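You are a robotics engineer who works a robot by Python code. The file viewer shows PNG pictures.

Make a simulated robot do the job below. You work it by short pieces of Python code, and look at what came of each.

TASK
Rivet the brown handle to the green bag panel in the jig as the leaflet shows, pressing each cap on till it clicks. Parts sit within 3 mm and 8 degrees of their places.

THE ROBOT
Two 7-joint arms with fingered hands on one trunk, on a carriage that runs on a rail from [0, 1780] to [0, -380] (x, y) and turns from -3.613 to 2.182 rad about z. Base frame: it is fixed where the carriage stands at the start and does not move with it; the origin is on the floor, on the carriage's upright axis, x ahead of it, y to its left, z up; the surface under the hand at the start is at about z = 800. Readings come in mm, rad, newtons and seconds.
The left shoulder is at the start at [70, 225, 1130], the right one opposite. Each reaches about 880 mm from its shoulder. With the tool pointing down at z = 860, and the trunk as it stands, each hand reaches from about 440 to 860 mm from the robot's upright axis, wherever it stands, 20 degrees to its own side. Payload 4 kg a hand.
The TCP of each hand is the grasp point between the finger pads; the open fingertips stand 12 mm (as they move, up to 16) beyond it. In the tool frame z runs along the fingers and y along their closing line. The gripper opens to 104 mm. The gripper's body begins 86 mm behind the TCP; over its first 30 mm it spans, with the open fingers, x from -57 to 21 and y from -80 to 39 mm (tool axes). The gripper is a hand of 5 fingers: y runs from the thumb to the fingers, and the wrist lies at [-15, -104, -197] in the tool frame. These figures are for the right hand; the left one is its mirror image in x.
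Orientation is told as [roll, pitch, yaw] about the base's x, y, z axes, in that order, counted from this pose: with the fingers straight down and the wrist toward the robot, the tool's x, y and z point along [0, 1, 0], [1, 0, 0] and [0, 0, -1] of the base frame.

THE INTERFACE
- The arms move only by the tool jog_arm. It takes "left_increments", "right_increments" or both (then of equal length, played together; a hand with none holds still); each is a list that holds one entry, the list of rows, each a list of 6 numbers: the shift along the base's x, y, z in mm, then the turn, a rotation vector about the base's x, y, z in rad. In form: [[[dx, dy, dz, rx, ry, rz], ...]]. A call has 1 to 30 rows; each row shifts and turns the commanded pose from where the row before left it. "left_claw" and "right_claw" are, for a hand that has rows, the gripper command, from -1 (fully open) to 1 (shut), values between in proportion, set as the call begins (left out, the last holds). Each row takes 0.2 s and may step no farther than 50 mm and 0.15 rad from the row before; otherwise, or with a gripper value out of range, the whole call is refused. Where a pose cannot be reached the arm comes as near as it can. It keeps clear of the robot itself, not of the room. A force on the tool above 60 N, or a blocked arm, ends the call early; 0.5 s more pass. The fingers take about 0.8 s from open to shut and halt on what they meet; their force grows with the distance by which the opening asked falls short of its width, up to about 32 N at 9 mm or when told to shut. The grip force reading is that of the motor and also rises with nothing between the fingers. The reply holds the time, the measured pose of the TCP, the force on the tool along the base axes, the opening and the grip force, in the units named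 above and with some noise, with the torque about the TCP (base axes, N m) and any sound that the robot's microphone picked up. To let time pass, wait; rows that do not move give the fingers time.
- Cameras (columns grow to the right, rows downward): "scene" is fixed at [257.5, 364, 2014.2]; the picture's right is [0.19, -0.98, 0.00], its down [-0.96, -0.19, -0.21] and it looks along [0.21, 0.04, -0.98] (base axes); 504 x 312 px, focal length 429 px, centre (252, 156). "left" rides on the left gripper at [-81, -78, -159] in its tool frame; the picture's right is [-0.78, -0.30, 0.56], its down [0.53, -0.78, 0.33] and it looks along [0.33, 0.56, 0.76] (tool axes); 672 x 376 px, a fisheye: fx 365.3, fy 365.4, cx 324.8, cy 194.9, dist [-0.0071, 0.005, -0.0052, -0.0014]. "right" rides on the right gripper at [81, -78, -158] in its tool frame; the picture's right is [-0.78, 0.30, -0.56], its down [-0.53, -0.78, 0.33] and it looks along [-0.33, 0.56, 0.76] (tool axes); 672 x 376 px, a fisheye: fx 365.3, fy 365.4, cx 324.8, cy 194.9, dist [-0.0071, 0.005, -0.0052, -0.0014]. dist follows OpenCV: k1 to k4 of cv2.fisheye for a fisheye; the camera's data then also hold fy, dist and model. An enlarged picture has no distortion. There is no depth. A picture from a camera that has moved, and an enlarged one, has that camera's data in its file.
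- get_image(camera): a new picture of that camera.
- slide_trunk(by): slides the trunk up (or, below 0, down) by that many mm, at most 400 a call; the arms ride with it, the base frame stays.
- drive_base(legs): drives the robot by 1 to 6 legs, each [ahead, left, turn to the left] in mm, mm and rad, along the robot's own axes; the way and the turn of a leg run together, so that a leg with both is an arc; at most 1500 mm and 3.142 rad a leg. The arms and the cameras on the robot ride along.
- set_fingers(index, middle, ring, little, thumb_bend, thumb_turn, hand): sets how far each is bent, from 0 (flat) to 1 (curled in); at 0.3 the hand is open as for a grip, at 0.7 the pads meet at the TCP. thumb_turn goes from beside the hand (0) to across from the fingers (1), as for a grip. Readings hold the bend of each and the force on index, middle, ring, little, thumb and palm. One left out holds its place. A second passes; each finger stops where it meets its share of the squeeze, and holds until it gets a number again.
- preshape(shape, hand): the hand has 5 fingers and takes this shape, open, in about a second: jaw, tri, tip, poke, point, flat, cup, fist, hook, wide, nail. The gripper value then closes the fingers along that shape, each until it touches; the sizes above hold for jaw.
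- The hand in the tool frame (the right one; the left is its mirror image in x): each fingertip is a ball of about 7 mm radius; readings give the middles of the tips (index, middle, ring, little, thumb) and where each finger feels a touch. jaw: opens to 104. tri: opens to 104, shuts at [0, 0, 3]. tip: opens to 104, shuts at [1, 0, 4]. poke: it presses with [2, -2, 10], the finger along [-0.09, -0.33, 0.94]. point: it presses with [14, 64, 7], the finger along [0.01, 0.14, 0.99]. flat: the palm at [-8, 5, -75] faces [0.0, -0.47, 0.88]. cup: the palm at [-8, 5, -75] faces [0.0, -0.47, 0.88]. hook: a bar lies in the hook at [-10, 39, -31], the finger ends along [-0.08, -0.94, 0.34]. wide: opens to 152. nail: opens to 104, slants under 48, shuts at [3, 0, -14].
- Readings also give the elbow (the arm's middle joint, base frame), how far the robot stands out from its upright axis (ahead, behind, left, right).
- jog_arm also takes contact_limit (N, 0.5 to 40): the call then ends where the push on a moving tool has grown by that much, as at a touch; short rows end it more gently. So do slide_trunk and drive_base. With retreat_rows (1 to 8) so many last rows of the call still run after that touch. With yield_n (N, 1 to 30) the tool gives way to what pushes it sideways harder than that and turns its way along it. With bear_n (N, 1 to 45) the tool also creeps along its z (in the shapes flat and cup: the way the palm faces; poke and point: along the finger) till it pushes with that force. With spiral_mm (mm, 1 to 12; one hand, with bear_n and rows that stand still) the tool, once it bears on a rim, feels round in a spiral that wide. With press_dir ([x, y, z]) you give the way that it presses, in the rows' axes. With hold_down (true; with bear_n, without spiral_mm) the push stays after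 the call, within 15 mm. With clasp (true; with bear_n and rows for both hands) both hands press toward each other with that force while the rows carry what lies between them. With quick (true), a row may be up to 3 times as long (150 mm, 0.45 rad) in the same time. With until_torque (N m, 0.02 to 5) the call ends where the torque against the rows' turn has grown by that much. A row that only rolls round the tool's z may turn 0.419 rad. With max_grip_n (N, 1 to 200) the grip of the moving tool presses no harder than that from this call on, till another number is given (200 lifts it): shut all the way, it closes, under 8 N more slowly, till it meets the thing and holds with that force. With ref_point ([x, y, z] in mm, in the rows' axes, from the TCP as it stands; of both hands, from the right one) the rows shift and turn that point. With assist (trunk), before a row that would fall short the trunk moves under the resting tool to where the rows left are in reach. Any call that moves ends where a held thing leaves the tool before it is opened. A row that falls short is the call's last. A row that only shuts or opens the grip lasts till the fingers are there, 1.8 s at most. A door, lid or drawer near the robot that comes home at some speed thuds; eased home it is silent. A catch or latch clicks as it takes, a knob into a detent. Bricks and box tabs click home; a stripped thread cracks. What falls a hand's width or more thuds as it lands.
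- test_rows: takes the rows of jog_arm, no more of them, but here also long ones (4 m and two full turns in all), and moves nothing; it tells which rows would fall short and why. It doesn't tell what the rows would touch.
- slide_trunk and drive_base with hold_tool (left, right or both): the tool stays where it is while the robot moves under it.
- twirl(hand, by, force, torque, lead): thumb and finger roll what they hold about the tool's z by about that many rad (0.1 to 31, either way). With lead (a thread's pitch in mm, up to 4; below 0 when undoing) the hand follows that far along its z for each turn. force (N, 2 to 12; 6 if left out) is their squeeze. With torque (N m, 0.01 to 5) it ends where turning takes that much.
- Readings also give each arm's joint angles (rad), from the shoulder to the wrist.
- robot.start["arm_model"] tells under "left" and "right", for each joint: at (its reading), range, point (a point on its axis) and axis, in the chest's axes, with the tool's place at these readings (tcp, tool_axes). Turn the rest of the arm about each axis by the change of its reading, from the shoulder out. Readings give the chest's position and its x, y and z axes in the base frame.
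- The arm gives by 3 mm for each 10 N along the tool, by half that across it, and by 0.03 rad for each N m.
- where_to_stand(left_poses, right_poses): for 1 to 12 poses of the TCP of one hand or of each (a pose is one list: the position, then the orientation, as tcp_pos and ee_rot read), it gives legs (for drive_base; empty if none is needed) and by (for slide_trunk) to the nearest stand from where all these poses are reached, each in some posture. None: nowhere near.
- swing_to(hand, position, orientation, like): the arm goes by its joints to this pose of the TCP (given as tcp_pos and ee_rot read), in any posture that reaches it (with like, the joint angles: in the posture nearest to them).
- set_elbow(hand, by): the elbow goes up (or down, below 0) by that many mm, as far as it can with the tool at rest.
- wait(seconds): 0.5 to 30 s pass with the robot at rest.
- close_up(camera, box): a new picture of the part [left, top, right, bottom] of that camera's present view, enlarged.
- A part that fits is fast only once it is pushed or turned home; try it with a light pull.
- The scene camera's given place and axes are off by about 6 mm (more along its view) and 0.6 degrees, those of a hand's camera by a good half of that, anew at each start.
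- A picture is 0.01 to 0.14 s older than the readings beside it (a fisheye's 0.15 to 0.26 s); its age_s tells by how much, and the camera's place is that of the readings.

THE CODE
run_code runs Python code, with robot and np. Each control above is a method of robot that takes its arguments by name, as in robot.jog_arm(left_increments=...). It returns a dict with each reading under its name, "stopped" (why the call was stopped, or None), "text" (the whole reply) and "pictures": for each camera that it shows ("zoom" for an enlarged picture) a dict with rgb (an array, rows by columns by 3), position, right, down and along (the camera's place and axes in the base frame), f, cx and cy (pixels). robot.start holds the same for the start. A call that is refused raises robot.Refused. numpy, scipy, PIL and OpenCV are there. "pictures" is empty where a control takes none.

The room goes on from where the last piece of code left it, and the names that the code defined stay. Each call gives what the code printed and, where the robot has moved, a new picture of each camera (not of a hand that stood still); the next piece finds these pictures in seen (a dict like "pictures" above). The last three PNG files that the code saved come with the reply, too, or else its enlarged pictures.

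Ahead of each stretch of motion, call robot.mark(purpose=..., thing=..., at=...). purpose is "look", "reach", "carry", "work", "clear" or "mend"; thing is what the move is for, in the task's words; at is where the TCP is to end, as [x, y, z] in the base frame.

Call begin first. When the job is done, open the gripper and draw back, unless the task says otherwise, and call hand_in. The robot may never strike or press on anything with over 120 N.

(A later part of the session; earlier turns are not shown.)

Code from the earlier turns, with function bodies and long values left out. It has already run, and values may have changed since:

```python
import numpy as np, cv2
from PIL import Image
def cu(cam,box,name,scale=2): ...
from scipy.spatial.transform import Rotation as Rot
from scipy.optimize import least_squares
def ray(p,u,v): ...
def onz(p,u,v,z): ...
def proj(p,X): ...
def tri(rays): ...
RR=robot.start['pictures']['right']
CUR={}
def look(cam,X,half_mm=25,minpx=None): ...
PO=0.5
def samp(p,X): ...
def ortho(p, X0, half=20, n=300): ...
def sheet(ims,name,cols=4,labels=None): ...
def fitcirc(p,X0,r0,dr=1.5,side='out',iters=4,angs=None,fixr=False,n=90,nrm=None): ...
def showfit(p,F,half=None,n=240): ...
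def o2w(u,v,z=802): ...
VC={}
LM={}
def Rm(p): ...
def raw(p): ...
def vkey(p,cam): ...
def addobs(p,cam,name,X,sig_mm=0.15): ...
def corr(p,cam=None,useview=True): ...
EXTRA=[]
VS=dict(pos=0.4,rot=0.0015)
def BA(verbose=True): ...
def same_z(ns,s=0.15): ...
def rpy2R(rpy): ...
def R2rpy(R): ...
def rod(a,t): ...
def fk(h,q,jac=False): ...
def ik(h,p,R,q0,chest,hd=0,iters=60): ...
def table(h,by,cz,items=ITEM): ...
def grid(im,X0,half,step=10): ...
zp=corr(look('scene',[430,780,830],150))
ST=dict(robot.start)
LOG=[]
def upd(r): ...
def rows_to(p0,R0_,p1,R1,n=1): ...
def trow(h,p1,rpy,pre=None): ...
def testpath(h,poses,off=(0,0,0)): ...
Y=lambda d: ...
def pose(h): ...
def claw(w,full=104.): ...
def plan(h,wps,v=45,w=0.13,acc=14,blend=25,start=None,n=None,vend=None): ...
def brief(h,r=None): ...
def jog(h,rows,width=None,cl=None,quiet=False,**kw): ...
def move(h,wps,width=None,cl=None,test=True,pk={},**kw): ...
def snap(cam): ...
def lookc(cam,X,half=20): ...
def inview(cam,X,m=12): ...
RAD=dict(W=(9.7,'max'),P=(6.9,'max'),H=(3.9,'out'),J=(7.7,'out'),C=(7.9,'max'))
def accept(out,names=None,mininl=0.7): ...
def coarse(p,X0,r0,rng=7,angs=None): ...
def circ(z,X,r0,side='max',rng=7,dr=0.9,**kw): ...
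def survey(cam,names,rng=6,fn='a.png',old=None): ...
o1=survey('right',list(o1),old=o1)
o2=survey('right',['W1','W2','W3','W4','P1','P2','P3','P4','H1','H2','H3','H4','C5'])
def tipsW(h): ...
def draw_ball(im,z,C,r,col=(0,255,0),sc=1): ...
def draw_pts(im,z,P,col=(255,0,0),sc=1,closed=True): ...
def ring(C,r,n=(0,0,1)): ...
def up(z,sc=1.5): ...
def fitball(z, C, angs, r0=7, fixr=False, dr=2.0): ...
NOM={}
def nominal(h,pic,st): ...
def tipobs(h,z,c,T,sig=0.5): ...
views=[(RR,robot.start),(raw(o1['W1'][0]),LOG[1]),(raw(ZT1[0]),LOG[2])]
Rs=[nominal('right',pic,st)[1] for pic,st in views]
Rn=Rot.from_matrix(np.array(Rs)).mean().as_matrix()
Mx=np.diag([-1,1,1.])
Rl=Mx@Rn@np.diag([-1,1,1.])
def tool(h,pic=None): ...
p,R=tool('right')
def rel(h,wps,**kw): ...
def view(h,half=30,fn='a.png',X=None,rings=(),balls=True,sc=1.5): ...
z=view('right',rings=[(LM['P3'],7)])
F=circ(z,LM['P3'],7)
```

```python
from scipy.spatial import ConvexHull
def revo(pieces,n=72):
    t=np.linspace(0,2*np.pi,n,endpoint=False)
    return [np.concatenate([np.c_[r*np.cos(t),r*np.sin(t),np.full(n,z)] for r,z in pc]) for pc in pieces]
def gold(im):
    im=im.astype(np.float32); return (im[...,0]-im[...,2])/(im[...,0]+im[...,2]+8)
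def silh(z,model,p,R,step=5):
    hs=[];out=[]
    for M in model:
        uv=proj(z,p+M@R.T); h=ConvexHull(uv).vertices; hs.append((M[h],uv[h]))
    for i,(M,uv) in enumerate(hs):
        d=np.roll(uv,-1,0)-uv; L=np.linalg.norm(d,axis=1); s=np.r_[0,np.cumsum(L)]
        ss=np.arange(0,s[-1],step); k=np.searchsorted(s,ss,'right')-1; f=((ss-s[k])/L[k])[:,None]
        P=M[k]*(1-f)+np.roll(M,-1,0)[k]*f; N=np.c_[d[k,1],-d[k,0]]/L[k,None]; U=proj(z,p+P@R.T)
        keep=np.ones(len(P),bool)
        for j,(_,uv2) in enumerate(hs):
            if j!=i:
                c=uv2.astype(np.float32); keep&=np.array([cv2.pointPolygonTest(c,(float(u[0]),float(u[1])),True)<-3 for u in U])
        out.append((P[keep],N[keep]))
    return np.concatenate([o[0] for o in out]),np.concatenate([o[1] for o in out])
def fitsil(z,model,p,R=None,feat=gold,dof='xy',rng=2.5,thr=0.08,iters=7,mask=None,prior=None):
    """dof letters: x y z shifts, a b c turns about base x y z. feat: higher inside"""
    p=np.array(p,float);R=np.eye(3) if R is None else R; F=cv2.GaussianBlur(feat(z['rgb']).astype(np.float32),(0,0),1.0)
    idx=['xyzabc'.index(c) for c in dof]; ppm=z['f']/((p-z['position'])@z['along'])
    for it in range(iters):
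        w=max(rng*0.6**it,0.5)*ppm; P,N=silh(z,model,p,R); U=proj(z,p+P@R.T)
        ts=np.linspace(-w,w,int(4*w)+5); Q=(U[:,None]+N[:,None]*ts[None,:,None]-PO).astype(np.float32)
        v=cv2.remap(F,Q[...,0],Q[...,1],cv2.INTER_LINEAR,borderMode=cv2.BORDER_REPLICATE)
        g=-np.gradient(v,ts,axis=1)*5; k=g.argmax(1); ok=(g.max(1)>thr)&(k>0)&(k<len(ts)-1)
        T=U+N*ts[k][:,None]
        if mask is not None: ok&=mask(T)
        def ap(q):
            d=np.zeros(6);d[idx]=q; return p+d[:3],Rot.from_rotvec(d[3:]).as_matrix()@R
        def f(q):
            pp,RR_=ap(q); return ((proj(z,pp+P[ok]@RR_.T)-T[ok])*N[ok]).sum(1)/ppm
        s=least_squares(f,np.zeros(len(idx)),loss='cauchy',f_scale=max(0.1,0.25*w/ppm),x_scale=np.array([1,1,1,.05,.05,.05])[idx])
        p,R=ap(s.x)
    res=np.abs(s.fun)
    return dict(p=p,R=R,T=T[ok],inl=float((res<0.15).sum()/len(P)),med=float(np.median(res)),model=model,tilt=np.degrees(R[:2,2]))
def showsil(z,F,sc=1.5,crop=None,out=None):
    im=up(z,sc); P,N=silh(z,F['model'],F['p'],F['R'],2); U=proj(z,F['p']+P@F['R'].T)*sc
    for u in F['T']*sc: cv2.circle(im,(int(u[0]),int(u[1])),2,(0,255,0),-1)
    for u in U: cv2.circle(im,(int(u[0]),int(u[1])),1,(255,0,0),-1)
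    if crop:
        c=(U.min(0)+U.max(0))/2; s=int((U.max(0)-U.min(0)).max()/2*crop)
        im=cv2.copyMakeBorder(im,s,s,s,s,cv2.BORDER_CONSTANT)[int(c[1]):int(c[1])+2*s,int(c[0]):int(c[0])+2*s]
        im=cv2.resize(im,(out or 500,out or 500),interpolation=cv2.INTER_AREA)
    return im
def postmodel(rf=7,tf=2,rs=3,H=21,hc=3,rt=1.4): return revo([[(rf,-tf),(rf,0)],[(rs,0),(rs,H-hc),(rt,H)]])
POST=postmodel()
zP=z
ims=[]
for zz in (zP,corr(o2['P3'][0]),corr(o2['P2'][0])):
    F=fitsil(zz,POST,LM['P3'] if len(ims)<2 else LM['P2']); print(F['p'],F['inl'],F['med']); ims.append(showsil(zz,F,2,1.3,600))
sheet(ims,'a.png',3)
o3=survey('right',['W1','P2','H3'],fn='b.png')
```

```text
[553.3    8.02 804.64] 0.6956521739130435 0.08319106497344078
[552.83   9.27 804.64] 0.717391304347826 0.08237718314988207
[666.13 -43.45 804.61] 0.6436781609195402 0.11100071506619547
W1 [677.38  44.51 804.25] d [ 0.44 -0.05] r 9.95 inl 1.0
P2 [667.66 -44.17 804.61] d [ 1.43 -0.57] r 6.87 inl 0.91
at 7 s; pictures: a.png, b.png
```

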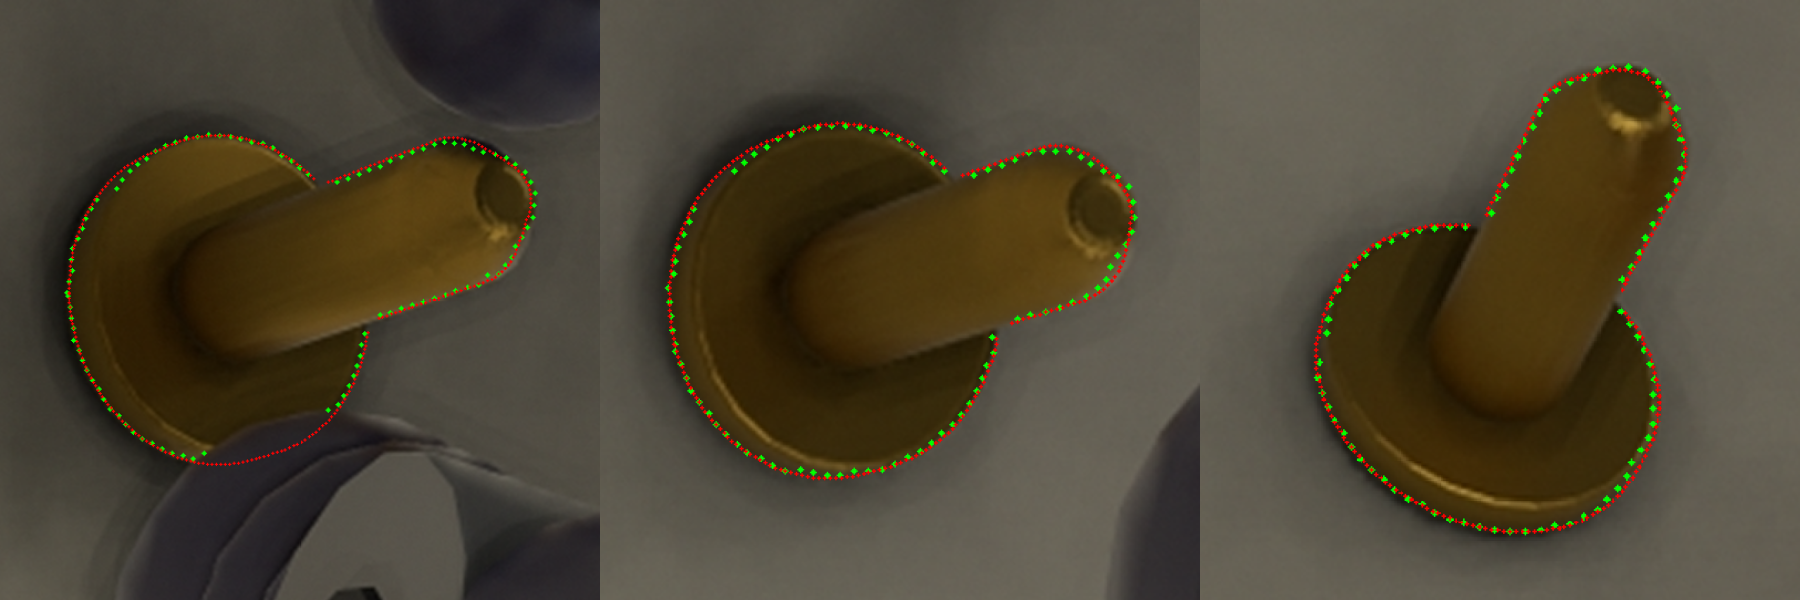

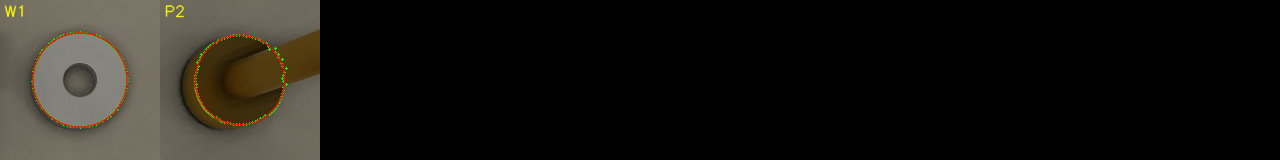

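```python
F=fitsil(zP,POST,LM['P3']); addobs(zP,'right','P3',F['p'],0.1)
z2=o3['P2'][0]; F=fitsil(z2,POST,o3['P2'][1]['c']); addobs(z2,'right','P2',F['p'],0.12)
accept(o3,['W1'])
_=BA(['P3','W1','P2'])
print({k[1:4]:v*[1,1,1,1e3,1e3,1e3] for k,v in VC.items()})
p,R=tool('right'); print(p,R2rpy(R)*1000)
PINCH=np.array([0.1,-0.2,3.6]); print('pinch',p+R@PINCH,'post',LM['P3'])
```

```text
cost 22.0 n 55 rms 0.07 worst [('right', 'P3', np.float64(0.33)), ('right', 'P3', np.float64(0.28)), ('right', 'P2', np.float64(0.24)), ('right', 'P2', np.float64(0.16))]
scene [ 1.3  -1.46 -3.95] [  2.69 -10.72  -6.09] sd [3.19 3.32 3.08] [2.8  2.6  3.57]
left [-2.44 -2.43 -1.22] [ 5.97  2.93 -2.75] sd [1.83 1.49 1.73] [2.89 2.83 3.29]
right [-1.57  2.4   7.37] [ 0.46 -1.24 -1.68] sd [0.51 0.58 1.35] [2.59 2.13 3.23]
P2 [666.42 -43.71 804.57] +- [0.74 0.91 1.29] 4
P3 [552.93   8.89 804.64] +- [0.56 0.75 1.28] 4
W1 [676.97  44.38 804.12] +- [0.72 0.88 1.3 ] 6
{(np.float64(377.9), np.float64(367.8), np.float64(1373.9)): array([ 0.06,  0.01,  0.09, -0.35, -0.25, -0.14]), (np.float64(439.1), np.float64(140.9), np.float64(1283.7)): array([ 0.19, -0.11, -0.64, -0.6 , -0.1 ,  0.09]), (np.float64(540.4), np.float64(145.3), np.float64(1156.0)): array([ 0.05, -0.03,  1.28, -1.06,  0.41,  3.89]), (np.float64(621.4), np.float64(99.7), np.float64(1020.5)): array([-0.06, -0.1 , -0.59,  0.19, -0.24, -0.41]), (np.float64(617.1), np.float64(100.2), np.float64(981.0)): array([-0.25,  0.25, -0.17,  0.65, -0.93, -3.56])}
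[551.47   9.14 822.27] [    3.84     0.62 -1391.72]
pinch [551.55   9.36 818.67] post [552.93   8.89 804.64]
at 7 s; pictures: none, as the robot has not moved
```

```python
def post_in_tool(h,X,dof='xy',R=None,fn=None):
    p,Rt=tool(h); z=lookc(h,np.array(X)+[0,0,8],20); F=fitsil(z,POST,X,R,dof=dof)
    if fn: Image.fromarray(showsil(z,F,1.5)).save(fn)
    T=(F['p']-p)@Rt; print('post',F['p'],'in tool',T,'tilt',F['tilt'],'inl',round(F['inl'],2),'med',round(F['med'],2))
    return z,F,T
r=jog('right',[[0.7,-0.25,-1.2,0,0,0]]*2); snap('right'); p,R=tool('right'); print(p,R2rpy(R)*1000)
z,F,T=post_in_tool('right',LM['P3'],fn='a.png')
print('pinch',p+R@PINCH)
```

```text
right t 7.3 p [552.7, 8.5, 817.8] rpy [0.005, -0.003, -1.391] F [0.1, 0.2, -0.2] w 14.5 g 0.1 ff [0.1, 0.0, 0.0, 0.0, 0.1, 0.0] idx [-0.2 13.6  3.4] th [ -0.3 -15.5   3.4] stop None
   > right joints allow a turn about the tool's z of: [3.665, -2.269]
[552.4   10.55 817.48] [    3.75     2.8  -1388.98]
post [553.46  11.42 804.64] in tool [ 1.15 -0.62 12.84] tilt [0. 0.] inl 0.5 med 0.11
pinch [552.47  10.78 813.88]
at 7 s; pictures: scene, right, a.png
```

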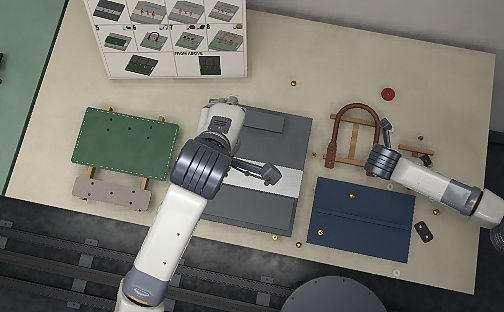

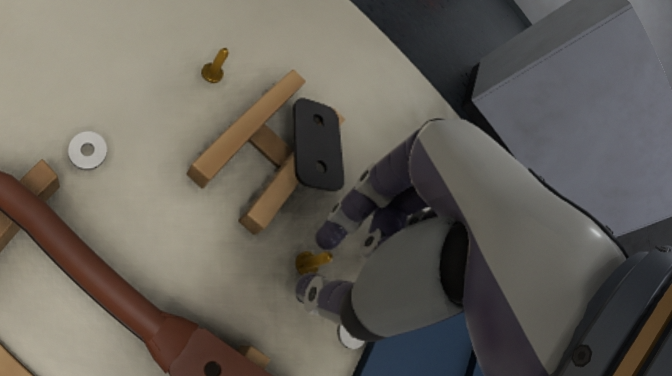

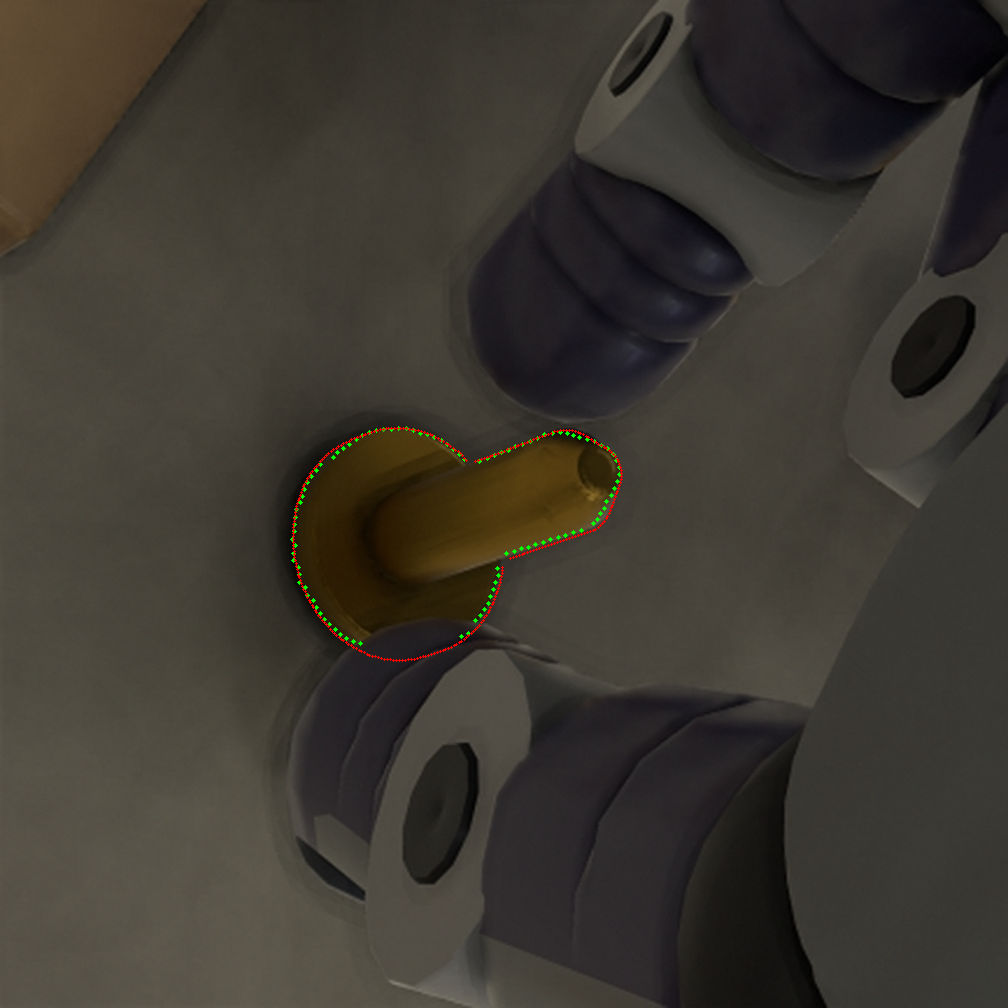

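```python
addobs(z,'right','P3',F['p'],0.1)
o4=survey('right',['W1','P2'],fn='b.png')
accept(o4,['W1'])
z2=o4['P2'][0]; F=fitsil(z2,POST,o4['P2'][1]['c']); addobs(z2,'right','P2',F['p'],0.1)
VS['pos']=1.0;VS['rot']=0.002
_=BA(['P3','W1','P2'])
for pic in (o2['W1'][0],o3['W1'][0],o4['W1'][0]):
    p,R=tool('right',pic); print(p,R2rpy(R)*1000,'pinch',p+R@PINCH)
for st in LOG[2:]:
    p,R,P=fk('right',st['right_joint angles']); print('read',st['right_tcp_pos'],st['right_ee_rot'],'fk',p+[0,0,1129],R2rpy(R)*1000,st['chest position'])
```

```text
W1 [675.8   46.13 804.12] d [-1.17  1.76] r 9.76 inl 1.0
P2 [665.33 -40.61 804.57] d [-1.09  3.11] r 6.71 inl 0.9
cost 18.6 n 58 rms 0.05 worst [('right', 'P3', np.float64(0.23)), ('right', 'P3', np.float64(0.21)), ('right', 'P2', np.float64(0.15)), ('right', 'P1', np.float64(0.14))]
scene [ 0.34 -1.15 -5.93] [  3.1  -10.89  -6.02] sd [3.28 3.4  3.66] [2.86 2.65 3.62]
left [-3.26 -1.83 -1.66] [ 5.85  2.38 -2.47] sd [2.07 1.67 1.92] [3.07 3.04 3.43]
right [-1.57  2.19  6.52] [ 0.49 -1.43 -1.32] sd [0.54 0.62 1.5 ] [2.68 2.32 3.28]
P2 [666.6  -43.34 804.2 ] +- [0.84 1.09 1.53] 5
P3 [553.01   9.44 804.25] +- [0.68 0.92 1.52] 5
W1 [677.3   44.89 803.8 ] +- [0.83 1.02 1.54] 7
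[554.05   8.91 861.18] [   -2.86     1.4  -1399.52] pinch [554.1    9.13 857.58]
[551.28   9.5  821.46] [    4.15     1.2  -1392.94] pinch [551.35   9.72 817.86]
[552.64   9.67 819.13] [    3.61     1.25 -1387.78] pinch [552.71   9.89 815.54]
read [555.3, 7.9, 861.5] [-0.003, -0.001, -1.401] fk [554.32   8.45 861.45] [   -3.52    -0.44 -1398.91] [-0.6, 0.3, 1128.8]
read [551.9, 8.5, 821.3] [0.005, -0.003, -1.391] fk [552.18   7.98 818.9 ] [    2.67    -0.3  -1389.46] [0.2, -0.3, 1130.7]
read [552.7, 8.5, 817.8] [0.005, -0.003, -1.391] fk [553.7    8.44 816.57] [    4.48     1.11 -1389.79] [0.2, -0.4, 1130.7]
at 7 s; pictures: b.png
```

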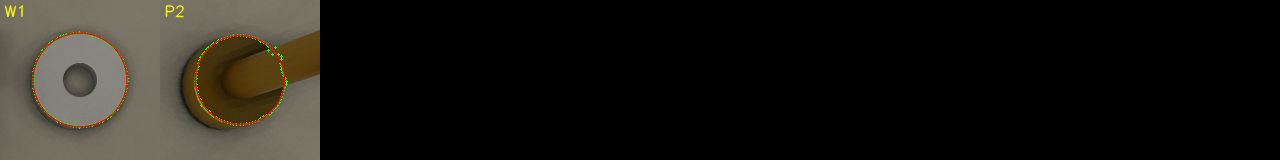

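```python
r=jog('right',[[0.2,-0.3,0,0,0,0],[0,0,0,0,0,0],[0,0,0,0,0,0],[0,0,0,0,0,0]],cl=1,max_grip_n=6); snap('right')
z=view('right',half=25,fn='a.png')
p,R=tool('right')
F=fitsil(z,POST,p+R@[0.3,0,14.9],dof='xyab'); print((F['p']-p)@R,F['tilt'],F['inl']); Image.fromarray(showsil(z,F)).save('b.png')
```

```text
right t 9.3 p [554.5, 8.3, 817.1] rpy [0.005, -0.003, -1.391] F [-0.3, 0.9, -0.1] w 1.6 g 5.8 ff [5.8, 0.1, 0.0, 0.0, 6.0, 0.0] idx [0.3 8.3 4.1] th [ 0.1 -8.4  3.1] stop None
   > left_mean force: [0.06, -0.27, -0.05]
   > right_mean force: [-0.18, 0.16, 0.0]
   > right_touch: [[-0.3, 4.1, 3.6], -, -, -, [0.7, -1.9, 2.3]]
   > right joints allow a turn about the tool's z of: [3.665, -2.269]
[-0.97 -0.04 14.9 ] [ 0.37 -5.27] 0.42276422764227645
at 9 s; pictures: scene, right, a.png, b.png
```

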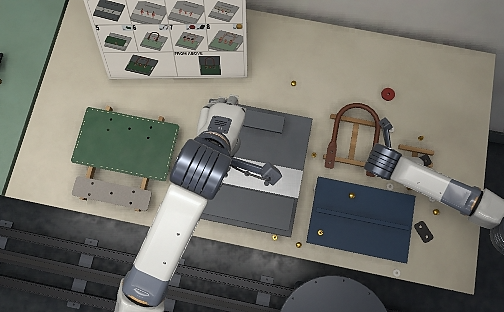

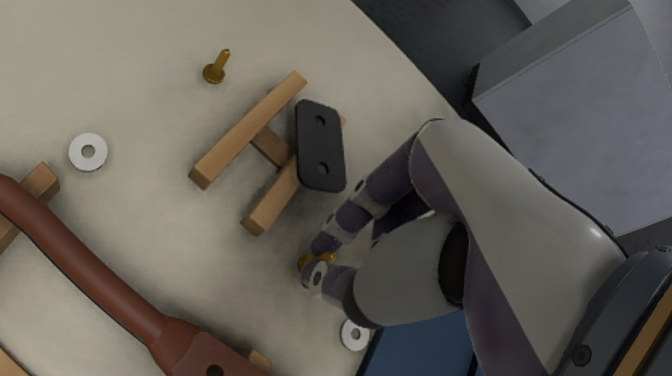

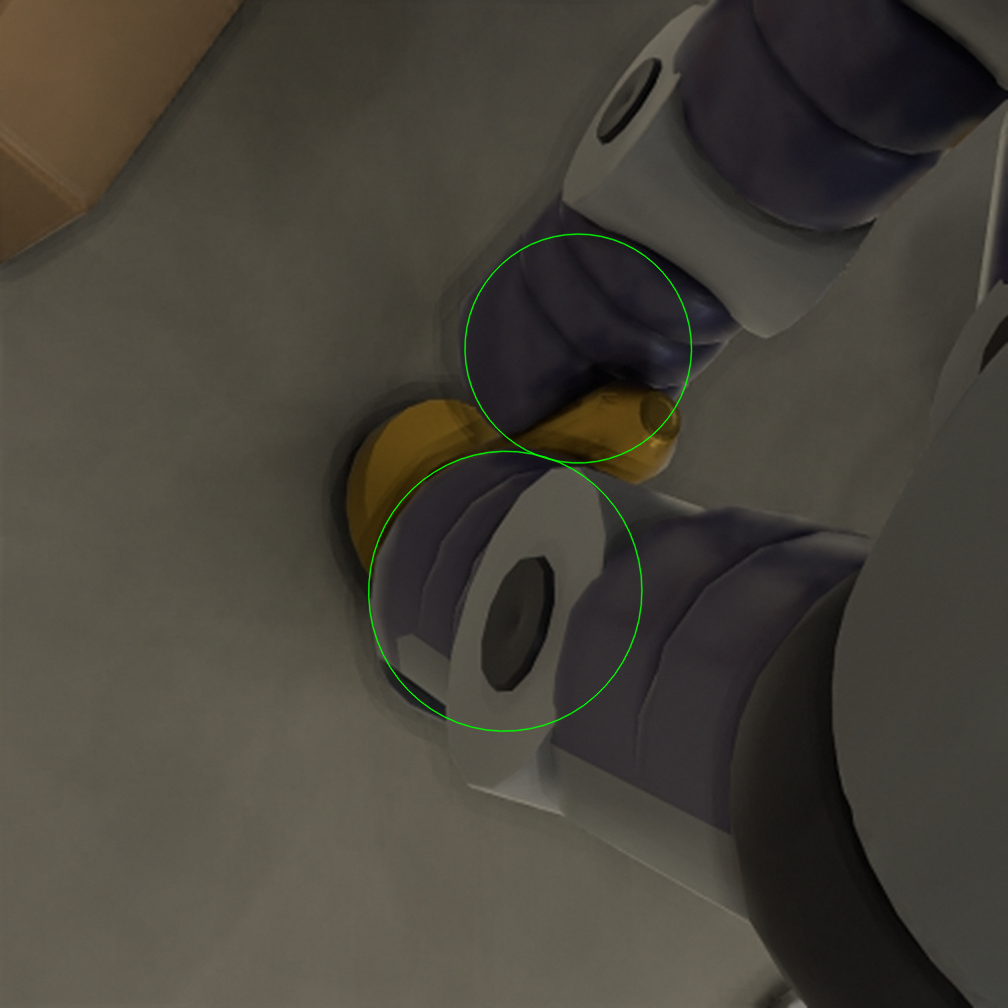

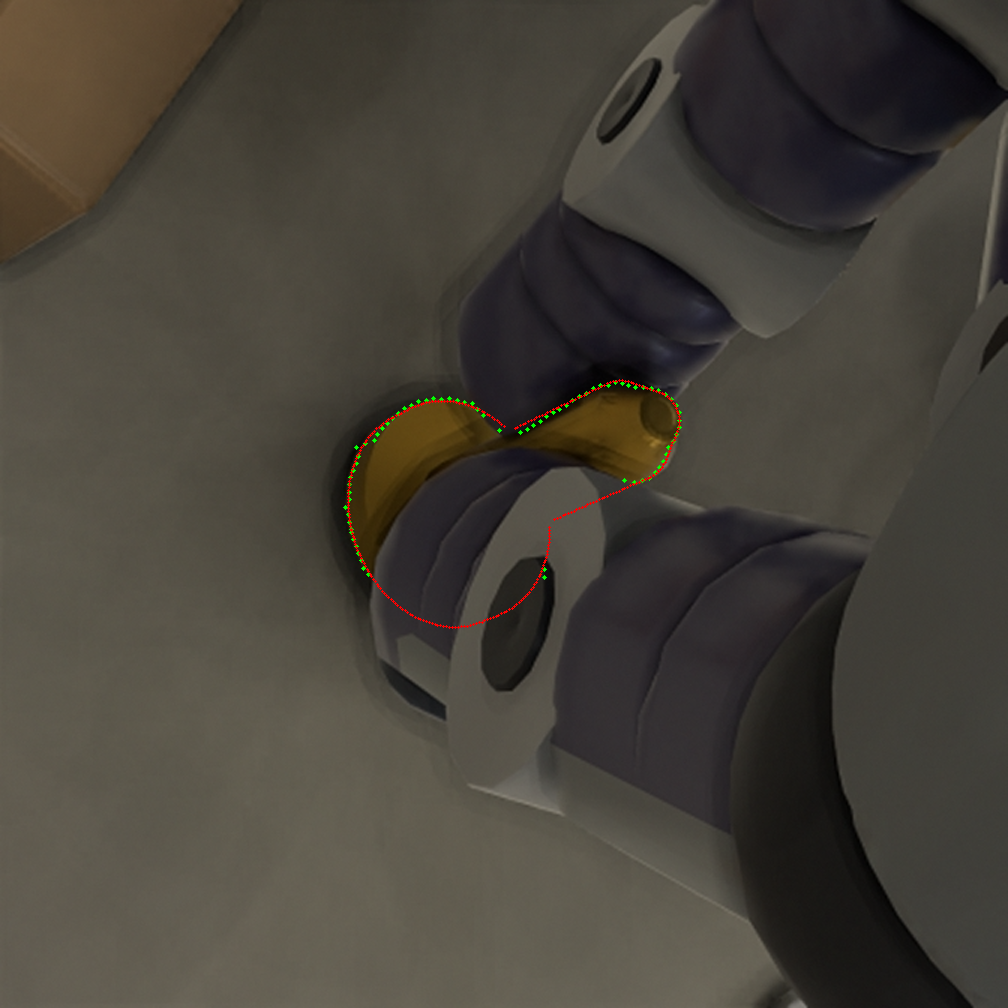

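```python
robot.mark(purpose='carry',thing='rivet post',at=[475,490,835])
p,R=tool('right'); Rt=Rot.from_rotvec([-0.07,0,0]).as_matrix()@Y(-80)
print('tilt after',np.degrees((Rot.from_rotvec([-0.07,0,0]).as_matrix()@F['R'])[:2,2]))
r=rel('right',[(p+[0,0,45],None),((476,9,868),Rt)],pk=dict(v=30,acc=8))
r=upd(robot.drive_base(legs=[[0,480,0]])); brief('right',r); print(ST['robot x, y, heading'],ST['chest position'])
snap('right'); print(tool('right')[0])
o5=survey('right',['J1','J2','J3','J4','J5','P1','H1','H2'],fn='b.png')
z=view('right',half=40,fn='a.png',balls=False)
```

```text
tilt after [ 0.37 -1.27]
right t 11.3 p [476.6, 8.4, 866.0] rpy [-0.013, -0.07, -1.395] F [0.5, 0.9, 0.1] w 1.6 g 5.6 ff [5.9, 0.1, 0.1, 0.0, 5.8, 0.1] idx [0.3 8.3 4.1] th [ 0.1 -8.4  3.1] stop None
   > right_touch: [[0.6, 3.6, 4.0], -, -, -, [0.1, -1.6, 2.7]]
   > right joints allow a turn about the tool's z of: [3.491, -2.443]
  cam-tool [477.02   9.8  867.04] [  -12.12   -70.9  -1396.56]
right t 14.3 p [476.9, 485.8, 866.6] rpy [-0.014, -0.069, -1.398] F [-0.1, -1.3, 0.2] w 1.6 g 5.7 ff [5.8, 0.1, 0.0, 0.0, 5.8, 0.0] idx [0.3 8.3 4.1] th [ 0.1 -8.4  3.1] stop None
   > right_touch: [[-0.6, 4.2, 4.3], -, -, -, [-0.5, -2.3, 3.6]]
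[-1.6, 481.8, -0.004] [-0.1, 477.9, 1130.2]
[477.46 486.33 866.98]
J1 [476.82 489.63 821.86] d [ 1.65 -1.18] r 7.85 inl 0.73
J2 [444.93 489.53 821.86] d [ 1.83 -1.24] r 7.86 inl 0.81
J3 [460.93 427.7  821.86] d [ 1.72 -3.25] r 8.86 inl 0.7
J4 [477.42 370.82 821.86] d [ 2.1  -0.36] r 7.83 inl 0.8
J5 [447.1  373.12 821.86] d [3.75 1.97] r 9.65 inl 0.92
P1 [557.25 252.97 804.22] d [1.93 0.17] r 6.77 inl 0.64
H1 [572.34 206.77 818.79] d [1.91 0.34] r 3.88 inl 0.92
H2 [540.42 206.9  818.93] d [1.97 0.46] r 3.91 inl 0.87
at 14 s; pictures: scene, right, left, b.png, a.png
```

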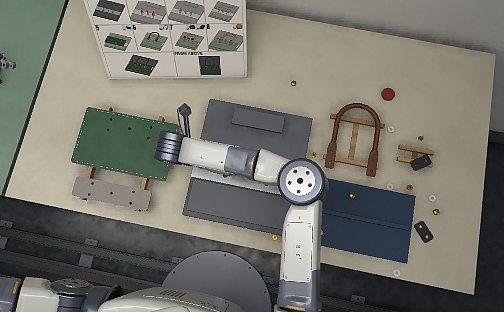

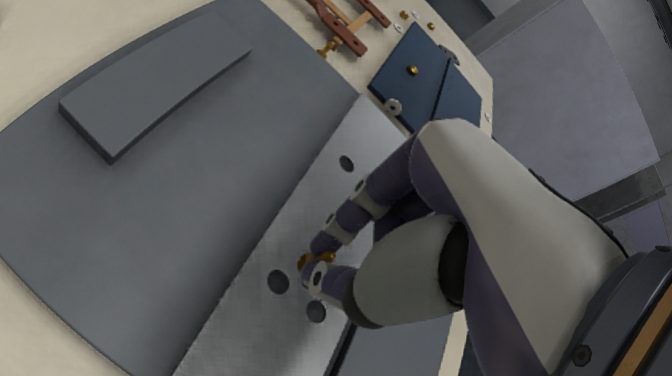

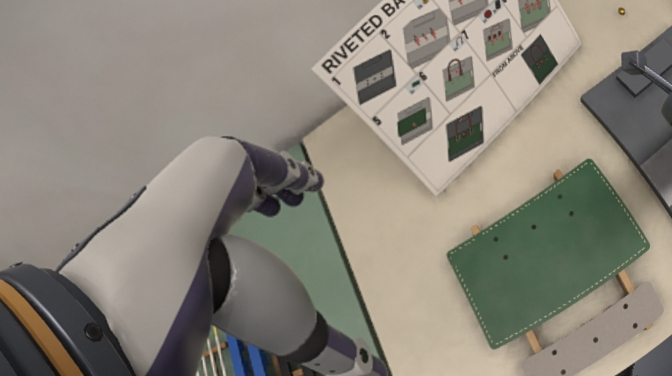

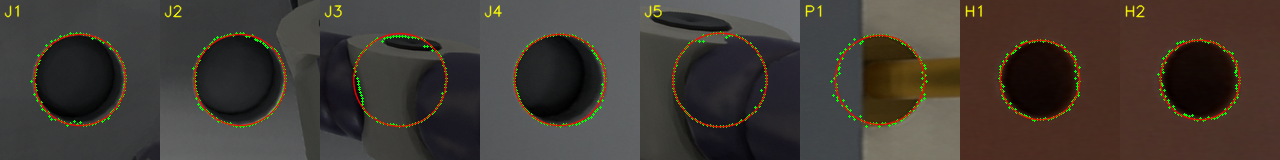

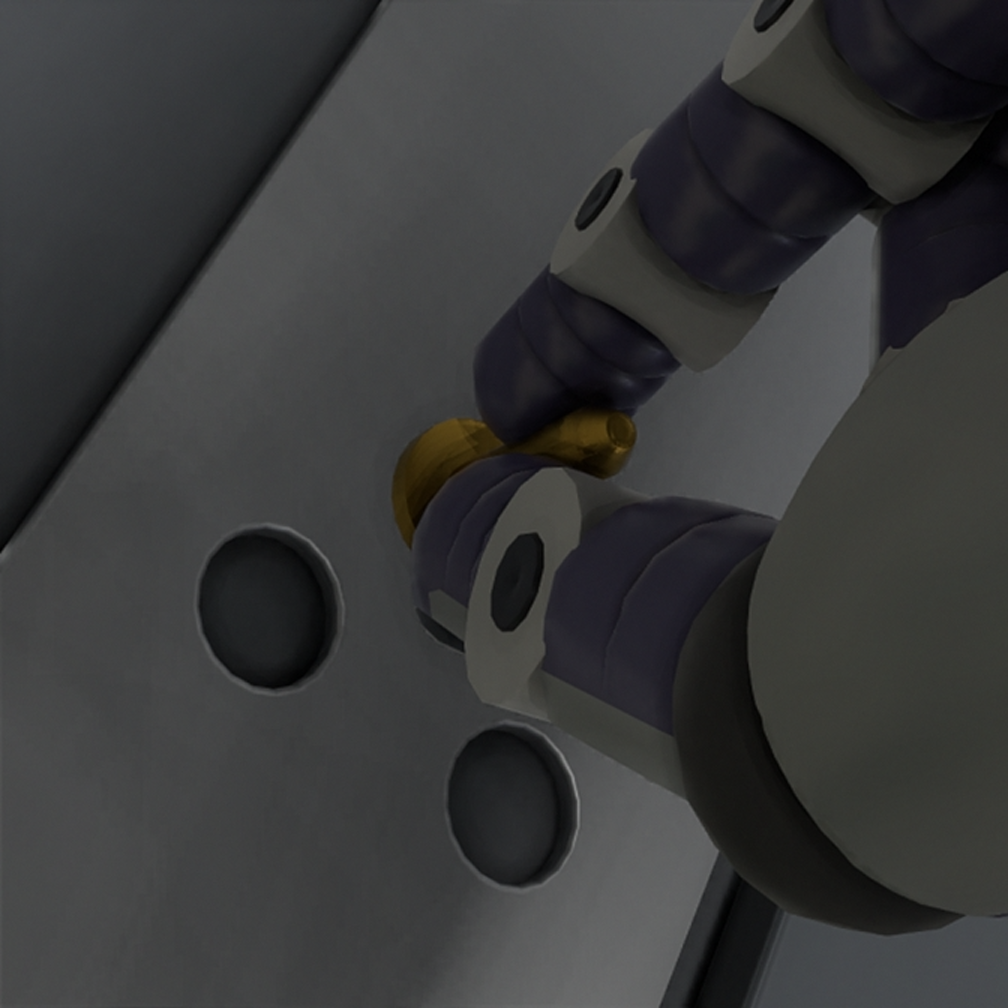

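```python
snap('left');snap('scene')
a=cu('left',[305,0,505,200],'c.png',scale=1.5)
RAD['J']=(7.5,'max')
o5b=survey('right',['J1','J2','J4'],old=o5,fn='b.png')
accept(o5b,list(o5b)); accept(o5,['H1','H2'])
# panel and strip holes
RAD['A']=(3.9,'max');RAD['S']=(3.9,'max')
for k,xy in dict(A1=(533.5,846.5),A2=(501.7,846.5),A3=(517.5,787),A4=(533.5,727.3),A5=(501.7,727.5),S1=(343,847),S2=(311,847),S3=(327,787.5),S4=(343,728),S5=(311,728)).items():
    LM[k]=onz(corr(raw(zp),'scene'),*proj(zp,[xy[0],xy[1],830]),826)
ks=[k for k in LM if k[0] in 'AS']
o6=survey('scene',ks+['W3','W4'],fn='a.png'); o7=survey('left',ks,rng=9,fn='d.png')
```

```text
J1 [477.02 489.86 821.86] d [ 1.85 -0.95] r 7.48 inl 0.8
J2 [444.92 489.71 821.86] d [ 1.82 -1.06] r 7.65 inl 0.94
J4 [477.56 371.04 821.86] d [ 2.24 -0.14] r 7.59 inl 0.73
A1 [535.93 852.22 826.  ] d [-0.37 -0.34] r 3.83 inl 0.99
A2 [503.85 852.18 826.  ] d [-0.36 -0.34] r 3.84 inl 1.0
A3 [519.94 792.08 826.  ] d [-0.24 -0.38] r 3.83 inl 1.0
A4 [535.98 731.92 826.  ] d [-0.38 -0.29] r 3.83 inl 0.99
A5 [503.92 731.91 826.  ] d [-0.34 -0.46] r 3.85 inl 1.0
S1 [343.64 852.73 826.  ] d [-0.4 -0.1] r 3.84 inl 1.0
S2 [311.55 852.7  826.  ] d [-0.21 -0.09] r 3.85 inl 1.0
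S3 [327.64 792.47 826.  ] d [-0.31 -0.27] r 3.85 inl 0.99
S4 [343.72 732.23 826.  ] d [-0.42 -0.47] r 3.84 inl 1.0
S5 [311.62 732.24 826.  ] d [-0.23 -0.41] r 3.83 inl 0.99
W3 [498.7  -97.04 803.8 ] d [0.01 0.03] r 9.9 inl 1.0
W4 [275.04 -25.41 803.8 ] d [0.02 0.04] r 9.89 inl 1.0
A1 [536.   847.62 826.  ] d [-0.29 -4.94] r 3.85 inl 1.0
A2 [503.73 847.55 826.  ] d [-0.47 -4.98] r 3.83 inl 1.0
A3 [520.   787.21 826.  ] d [-0.18 -5.26] r 3.84 inl 1.0
A4 [535.98 726.9  826.  ] d [-0.37 -5.31] r 3.85 inl 1.0
A5 [503.82 726.84 826.  ] d [-0.45 -5.53] r 3.85 inl 0.99
S1 [342.7  847.38 826.  ] d [-1.34 -5.45] r 3.84 inl 1.0
S3 [326.59 786.78 826.  ] d [-1.36 -5.96] r 3.86 inl 1.0
S4 [342.75 726.25 826.  ] d [-1.39 -6.45] r 3.84 inl 1.0
S5 [310.45 726.2  826.  ] d [-1.41 -6.46] r 3.85 inl 1.0
at 14 s; pictures: b.png, a.png, d.png
```

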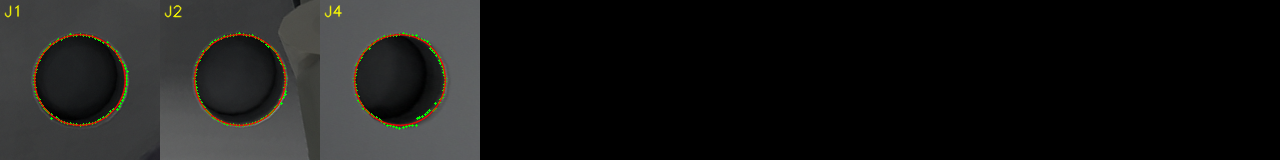

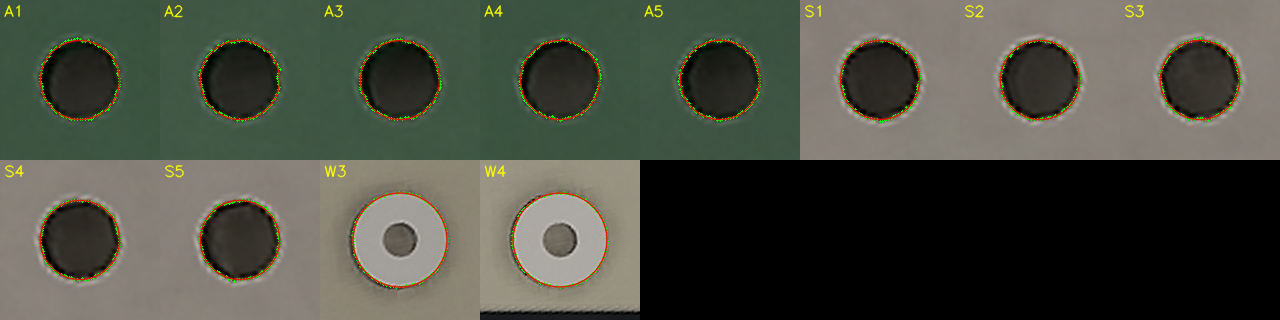

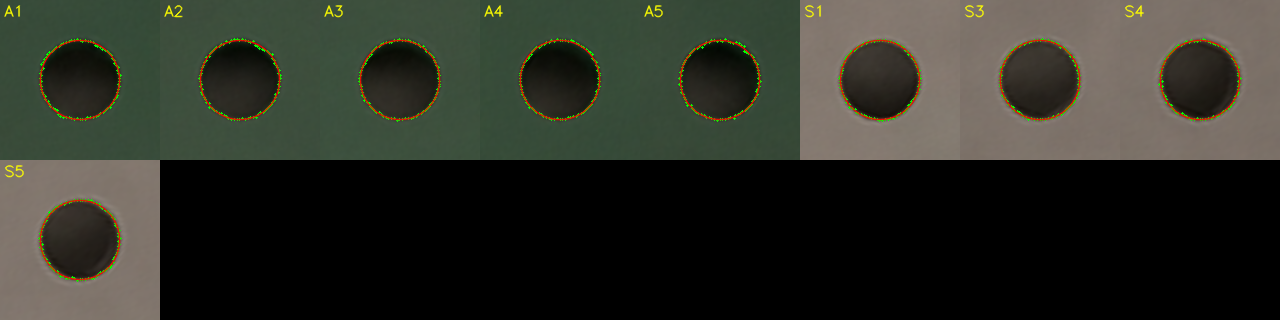

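```python
accept(o6,ks);accept(o7,list(o7))
def dist(a,b,d,s=0.15): return lambda L,C:(np.linalg.norm(L[a]-L[b])-d)/s
for c in 'JAS':
    EXTRA+=[dist(c+'1',c+'4',120),dist(c+'2',c+'5',120)]
EXTRA+=[dist('H1','H3',120),dist('H2','H4',120),same_z(['A1','A2','A3','A4','A5']),same_z(['S1','S2','S3','S4','S5']),same_z(['H1','H2','H3','H4'],0.3)]
_=BA()
for k,v in VC.items(): print(k[:4],v*[1,1,1,1e3,1e3,1e3])
Image.open('c.png').save('c2.png')
```

```text
cost 25.1 n 82 rms 0.04 worst [('right', 'P3', np.float64(0.21)), ('right', 'P3', np.float64(0.19)), ('right', 'P2', np.float64(0.16)), ('right', 'W1', np.float64(0.13))]
scene [-0.15 -0.09 -6.26] [  4.34 -10.27  -5.17] sd [1.97 3.09 1.49] [2.6  1.43 1.9 ]
left [-3.93 -1.66 -1.3 ] [ 6.36  1.01 -1.44] sd [1.69 1.35 1.43] [2.47 2.36 2.11]
right [-1.75  2.34  6.4 ] [ 1.06 -0.06  0.53] sd [0.49 0.54 1.4 ] [1.92 1.86 2.05]
A1 [536.13 850.85 829.2 ] +- [1.6  0.94 1.92] 2
A2 [504.07 850.8  829.2 ] +- [1.59 0.94 1.92] 2
A3 [520.13 790.82 829.22] +- [1.49 0.93 1.92] 2
A4 [536.03 730.85 829.18] +- [1.4  0.92 1.92] 2
A5 [504.04 730.83 829.2 ] +- [1.39 0.92 1.92] 2
C5 [515.58 -29.37 811.01] +- [0.66 0.88 1.36] 3
H1 [570.87 206.08 818.54] +- [0.67 0.82 1.32] 5
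H2 [538.86 206.12 818.58] +- [0.66 0.82 1.32] 5
H3 [570.78  86.11 818.57] +- [0.63 0.82 1.33] 4
H4 [538.83  86.12 818.53] +- [0.62 0.83 1.32] 4
J1 [475.92 490.96 820.95] +- [0.99 0.88 1.32] 2
J2 [443.75 490.92 820.98] +- [0.99 0.89 1.33] 2
J3 [459.85 430.96 820.95] +- [0.91 0.89 1.33] 1
J4 [475.96 371.01 820.92] +- [0.83 0.87 1.32] 2
J5 [443.91 370.99 820.95] +- [0.83 0.88 1.33] 2
P1 [555.76 252.48 804.1 ] +- [0.74 0.84 1.34] 3
P2 [666.87 -44.08 804.09] +- [0.73 0.89 1.35] 5
P3 [553.22   9.01 804.13] +- [0.66 0.85 1.33] 5
P4 [339.44 198.12 811.73] +- [0.69 0.93 1.35] 3
P5 [301.31 319.27 804.1 ] +- [0.8  0.98 1.34] 2
S1 [344.09 850.68 831.03] +- [1.59 1.03 1.88] 2
S2 [312.16 850.68 831.02] +- [1.59 1.06 1.88] 1
S3 [328.11 790.66 831.04] +- [1.48 1.04 1.89] 2
S4 [344.09 730.7  831.02] +- [1.38 1.02 1.88] 2
S5 [312.12 730.7  831.04] +- [1.39 1.05 1.88] 2
W1 [677.68  44.29 803.63] +- [0.7  0.85 1.33] 7
W2 [507.83  24.31 803.62] +- [0.64 0.85 1.33] 5
W3 [498.75 -97.54 803.64] +- [0.73 0.92 1.34] 2
W4 [275.04 -25.54 803.63] +- [0.74 1.1  1.34] 1
('left', np.float64(377.9), np.float64(367.8), np.float64(1373.9)) [-0.05 -0.75  0.38 -1.93 -0.29 -0.57]
('right', np.float64(439.1), np.float64(140.9), np.float64(1283.7)) [ 0.17 -0.21 -0.83 -0.93  0.23  0.65]
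('right', np.float64(540.4), np.float64(145.3), np.float64(1156.0)) [ 0.04 -0.32  1.03 -0.32  0.82  4.56]
('right', np.float64(621.4), np.float64(99.7), np.float64(1020.5)) [-0.   -0.24 -1.28  0.38 -0.22 -0.43]
('right', np.float64(617.1), np.float64(100.2), np.float64(981.0)) [-0.14  0.05 -0.96  1.16 -1.23 -4.65]
('right', np.float64(617.6), np.float64(101.7), np.float64(976.2)) [ 0.35 -0.94  1.47 -1.63 -0.21  1.34]
('right', np.float64(544.3), np.float64(588.1), np.float64(1018.4)) [-0.55  1.51  0.05 -0.25  0.03 -1.62]
('left', np.float64(379.1), np.float64(844.4), np.float64(1375.4)) [ 0.19  0.89 -0.08  1.55 -0.26  0.26]
at 14 s; pictures: c2.png
```

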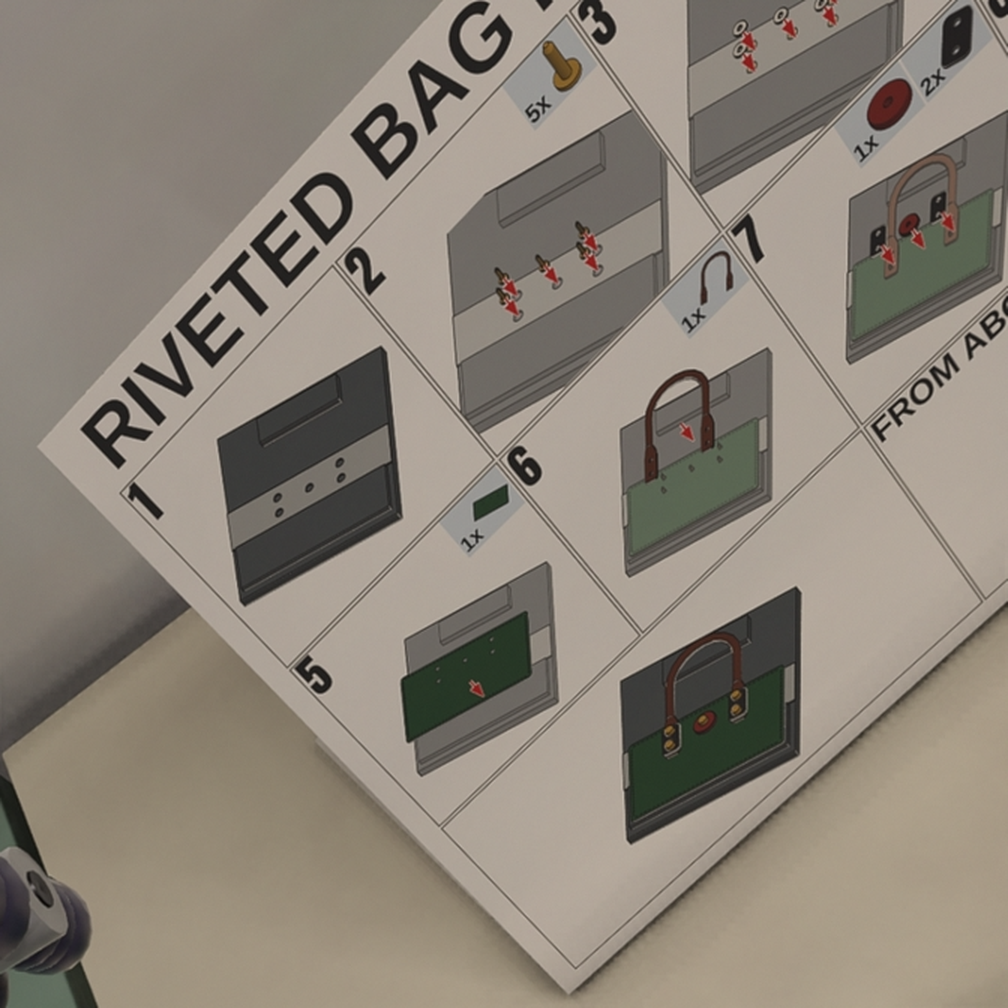

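```python
def fkW(h,st):
    p,R,P=fk(h,st[h+'_joint angles']); return p,R
pairs=[(RR,robot.start),(o1['W1'][0],LOG[1]),(o2['W1'][0],LOG[2]),(o3['W1'][0],LOG[3]),(o4['W1'][0],LOG[4]),(o5['J1'][0],LOG[-1])]
for pic,st in pairs:
    p,R=tool('right',pic); pf,Rf=fkW('right',st); ch=np.array(st['chest position'])
    q=raw(pic); Rc=Rm(q)@NOM['right'][1].T; pc=q['position']-Rc@NOM['right'][0]
    rv=lambda A:Rot.from_matrix(A@R.T).as_rotvec()*1e3
    print('cam',pc-p,rv(Rc),'| read',st['right_tcp_pos']-p,rv(rpy2R(st['right_ee_rot'])),'| fk',pf-p+[0,0 if ch[1]<100 else 479,1130],rv(Rf),ch,st['chest axes'][0])
p,R=tool('right'); z=lookc('right',p+R@[0,0,8],20)
for tz in(13.5,14.5,15.5):
    F=fitsil(z,POST,p+R@[-0.5,0,tz],dof='xyab'); print(F['p'],(F['p']-p)@R,F['tilt'],F['inl'],F['med'])
F=fitsil(z,POST,p+R@[-0.5,0,14.5],dof='xyab')
Image.fromarray(showsil(z,F)).save('a.png')
```

```text
cam [-0.19  0.31  0.77] [ 0.93 -0.23 -0.65] | read [-1.12 -1.65  1.89] [0.26 0.27 1.93] | fk [-0.08 -1.15  0.82] [-1.07 -0.46  0.46] [   1.3    0.5 1130. ] [1.0, 0.0, 0.0]
cam [-0.43  0.37 -1.07] [ 0.32 -0.82 -4.56] | read [-0.38 -0.8  -0.61] [ 1.77 -0.36 -5.09] | fk [-0.1  -0.88 -0.03] [ 0.87 -2.38 -4.9 ] [  -0.6    0.5 1128.5] [1.0, 0.0, 0.0]
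cam [0.   0.15 1.33] [-0.38  0.22  0.43] | read [ 1.   -0.67  0.35] [-2.21 -0.06 -1.62] | fk [ 0.02 -0.12  1.3 ] [-1.75  0.55  0.47] [  -0.6    0.3 1128.8] [1.0, 0.0, 0.0]
cam [ 0.37 -0.54  1.15] [-1.16  1.23  4.65] | read [ 0.36 -0.6  -0.11] [-3.87 -1.48  1.8 ] | fk [ 0.64 -1.12 -1.51] [-1.62  1.29  3.34] [   0.2   -0.3 1130.7] [1.0, 0.0, 0.0]
cam [-0.5   1.29 -1.6 ] [ 1.63  0.21 -1.34] | read [-0.2  -0.77 -1.28] [-3.84 -2.07 -3.36] | fk [ 0.79 -0.83 -1.51] [ 0.11 -0.81 -2.15] [   0.2   -0.4 1130.7] [1.0, 0.0, 0.0]
cam [ 0.72 -1.58 -0.08] [ 0.25 -0.03  1.62] | read [ 0.15 -2.11 -0.46] [-2.06 -1.44 -0.82] | fk [-0.56 -0.53 -0.53] [-2.88  1.23  0.78] [  -0.1  477.9 1130.2] [1.0, -0.0015, 0.0]
[476.21 487.68 853.6 ] [-0.37 -0.77 13.45] [ 1.09 -0.71] 0.4715447154471545 0.061085224551532626
[475.87 487.09 852.61] [-0.79 -0.32 14.48] [ 0.73 -1.23] 0.49193548387096775 0.06371735745234372
[475.51 486.51 851.61] [-1.22  0.12 15.52] [ 0.34 -1.69] 0.4634146341463415 0.07090269110761777
at 14 s; pictures: a.png
```

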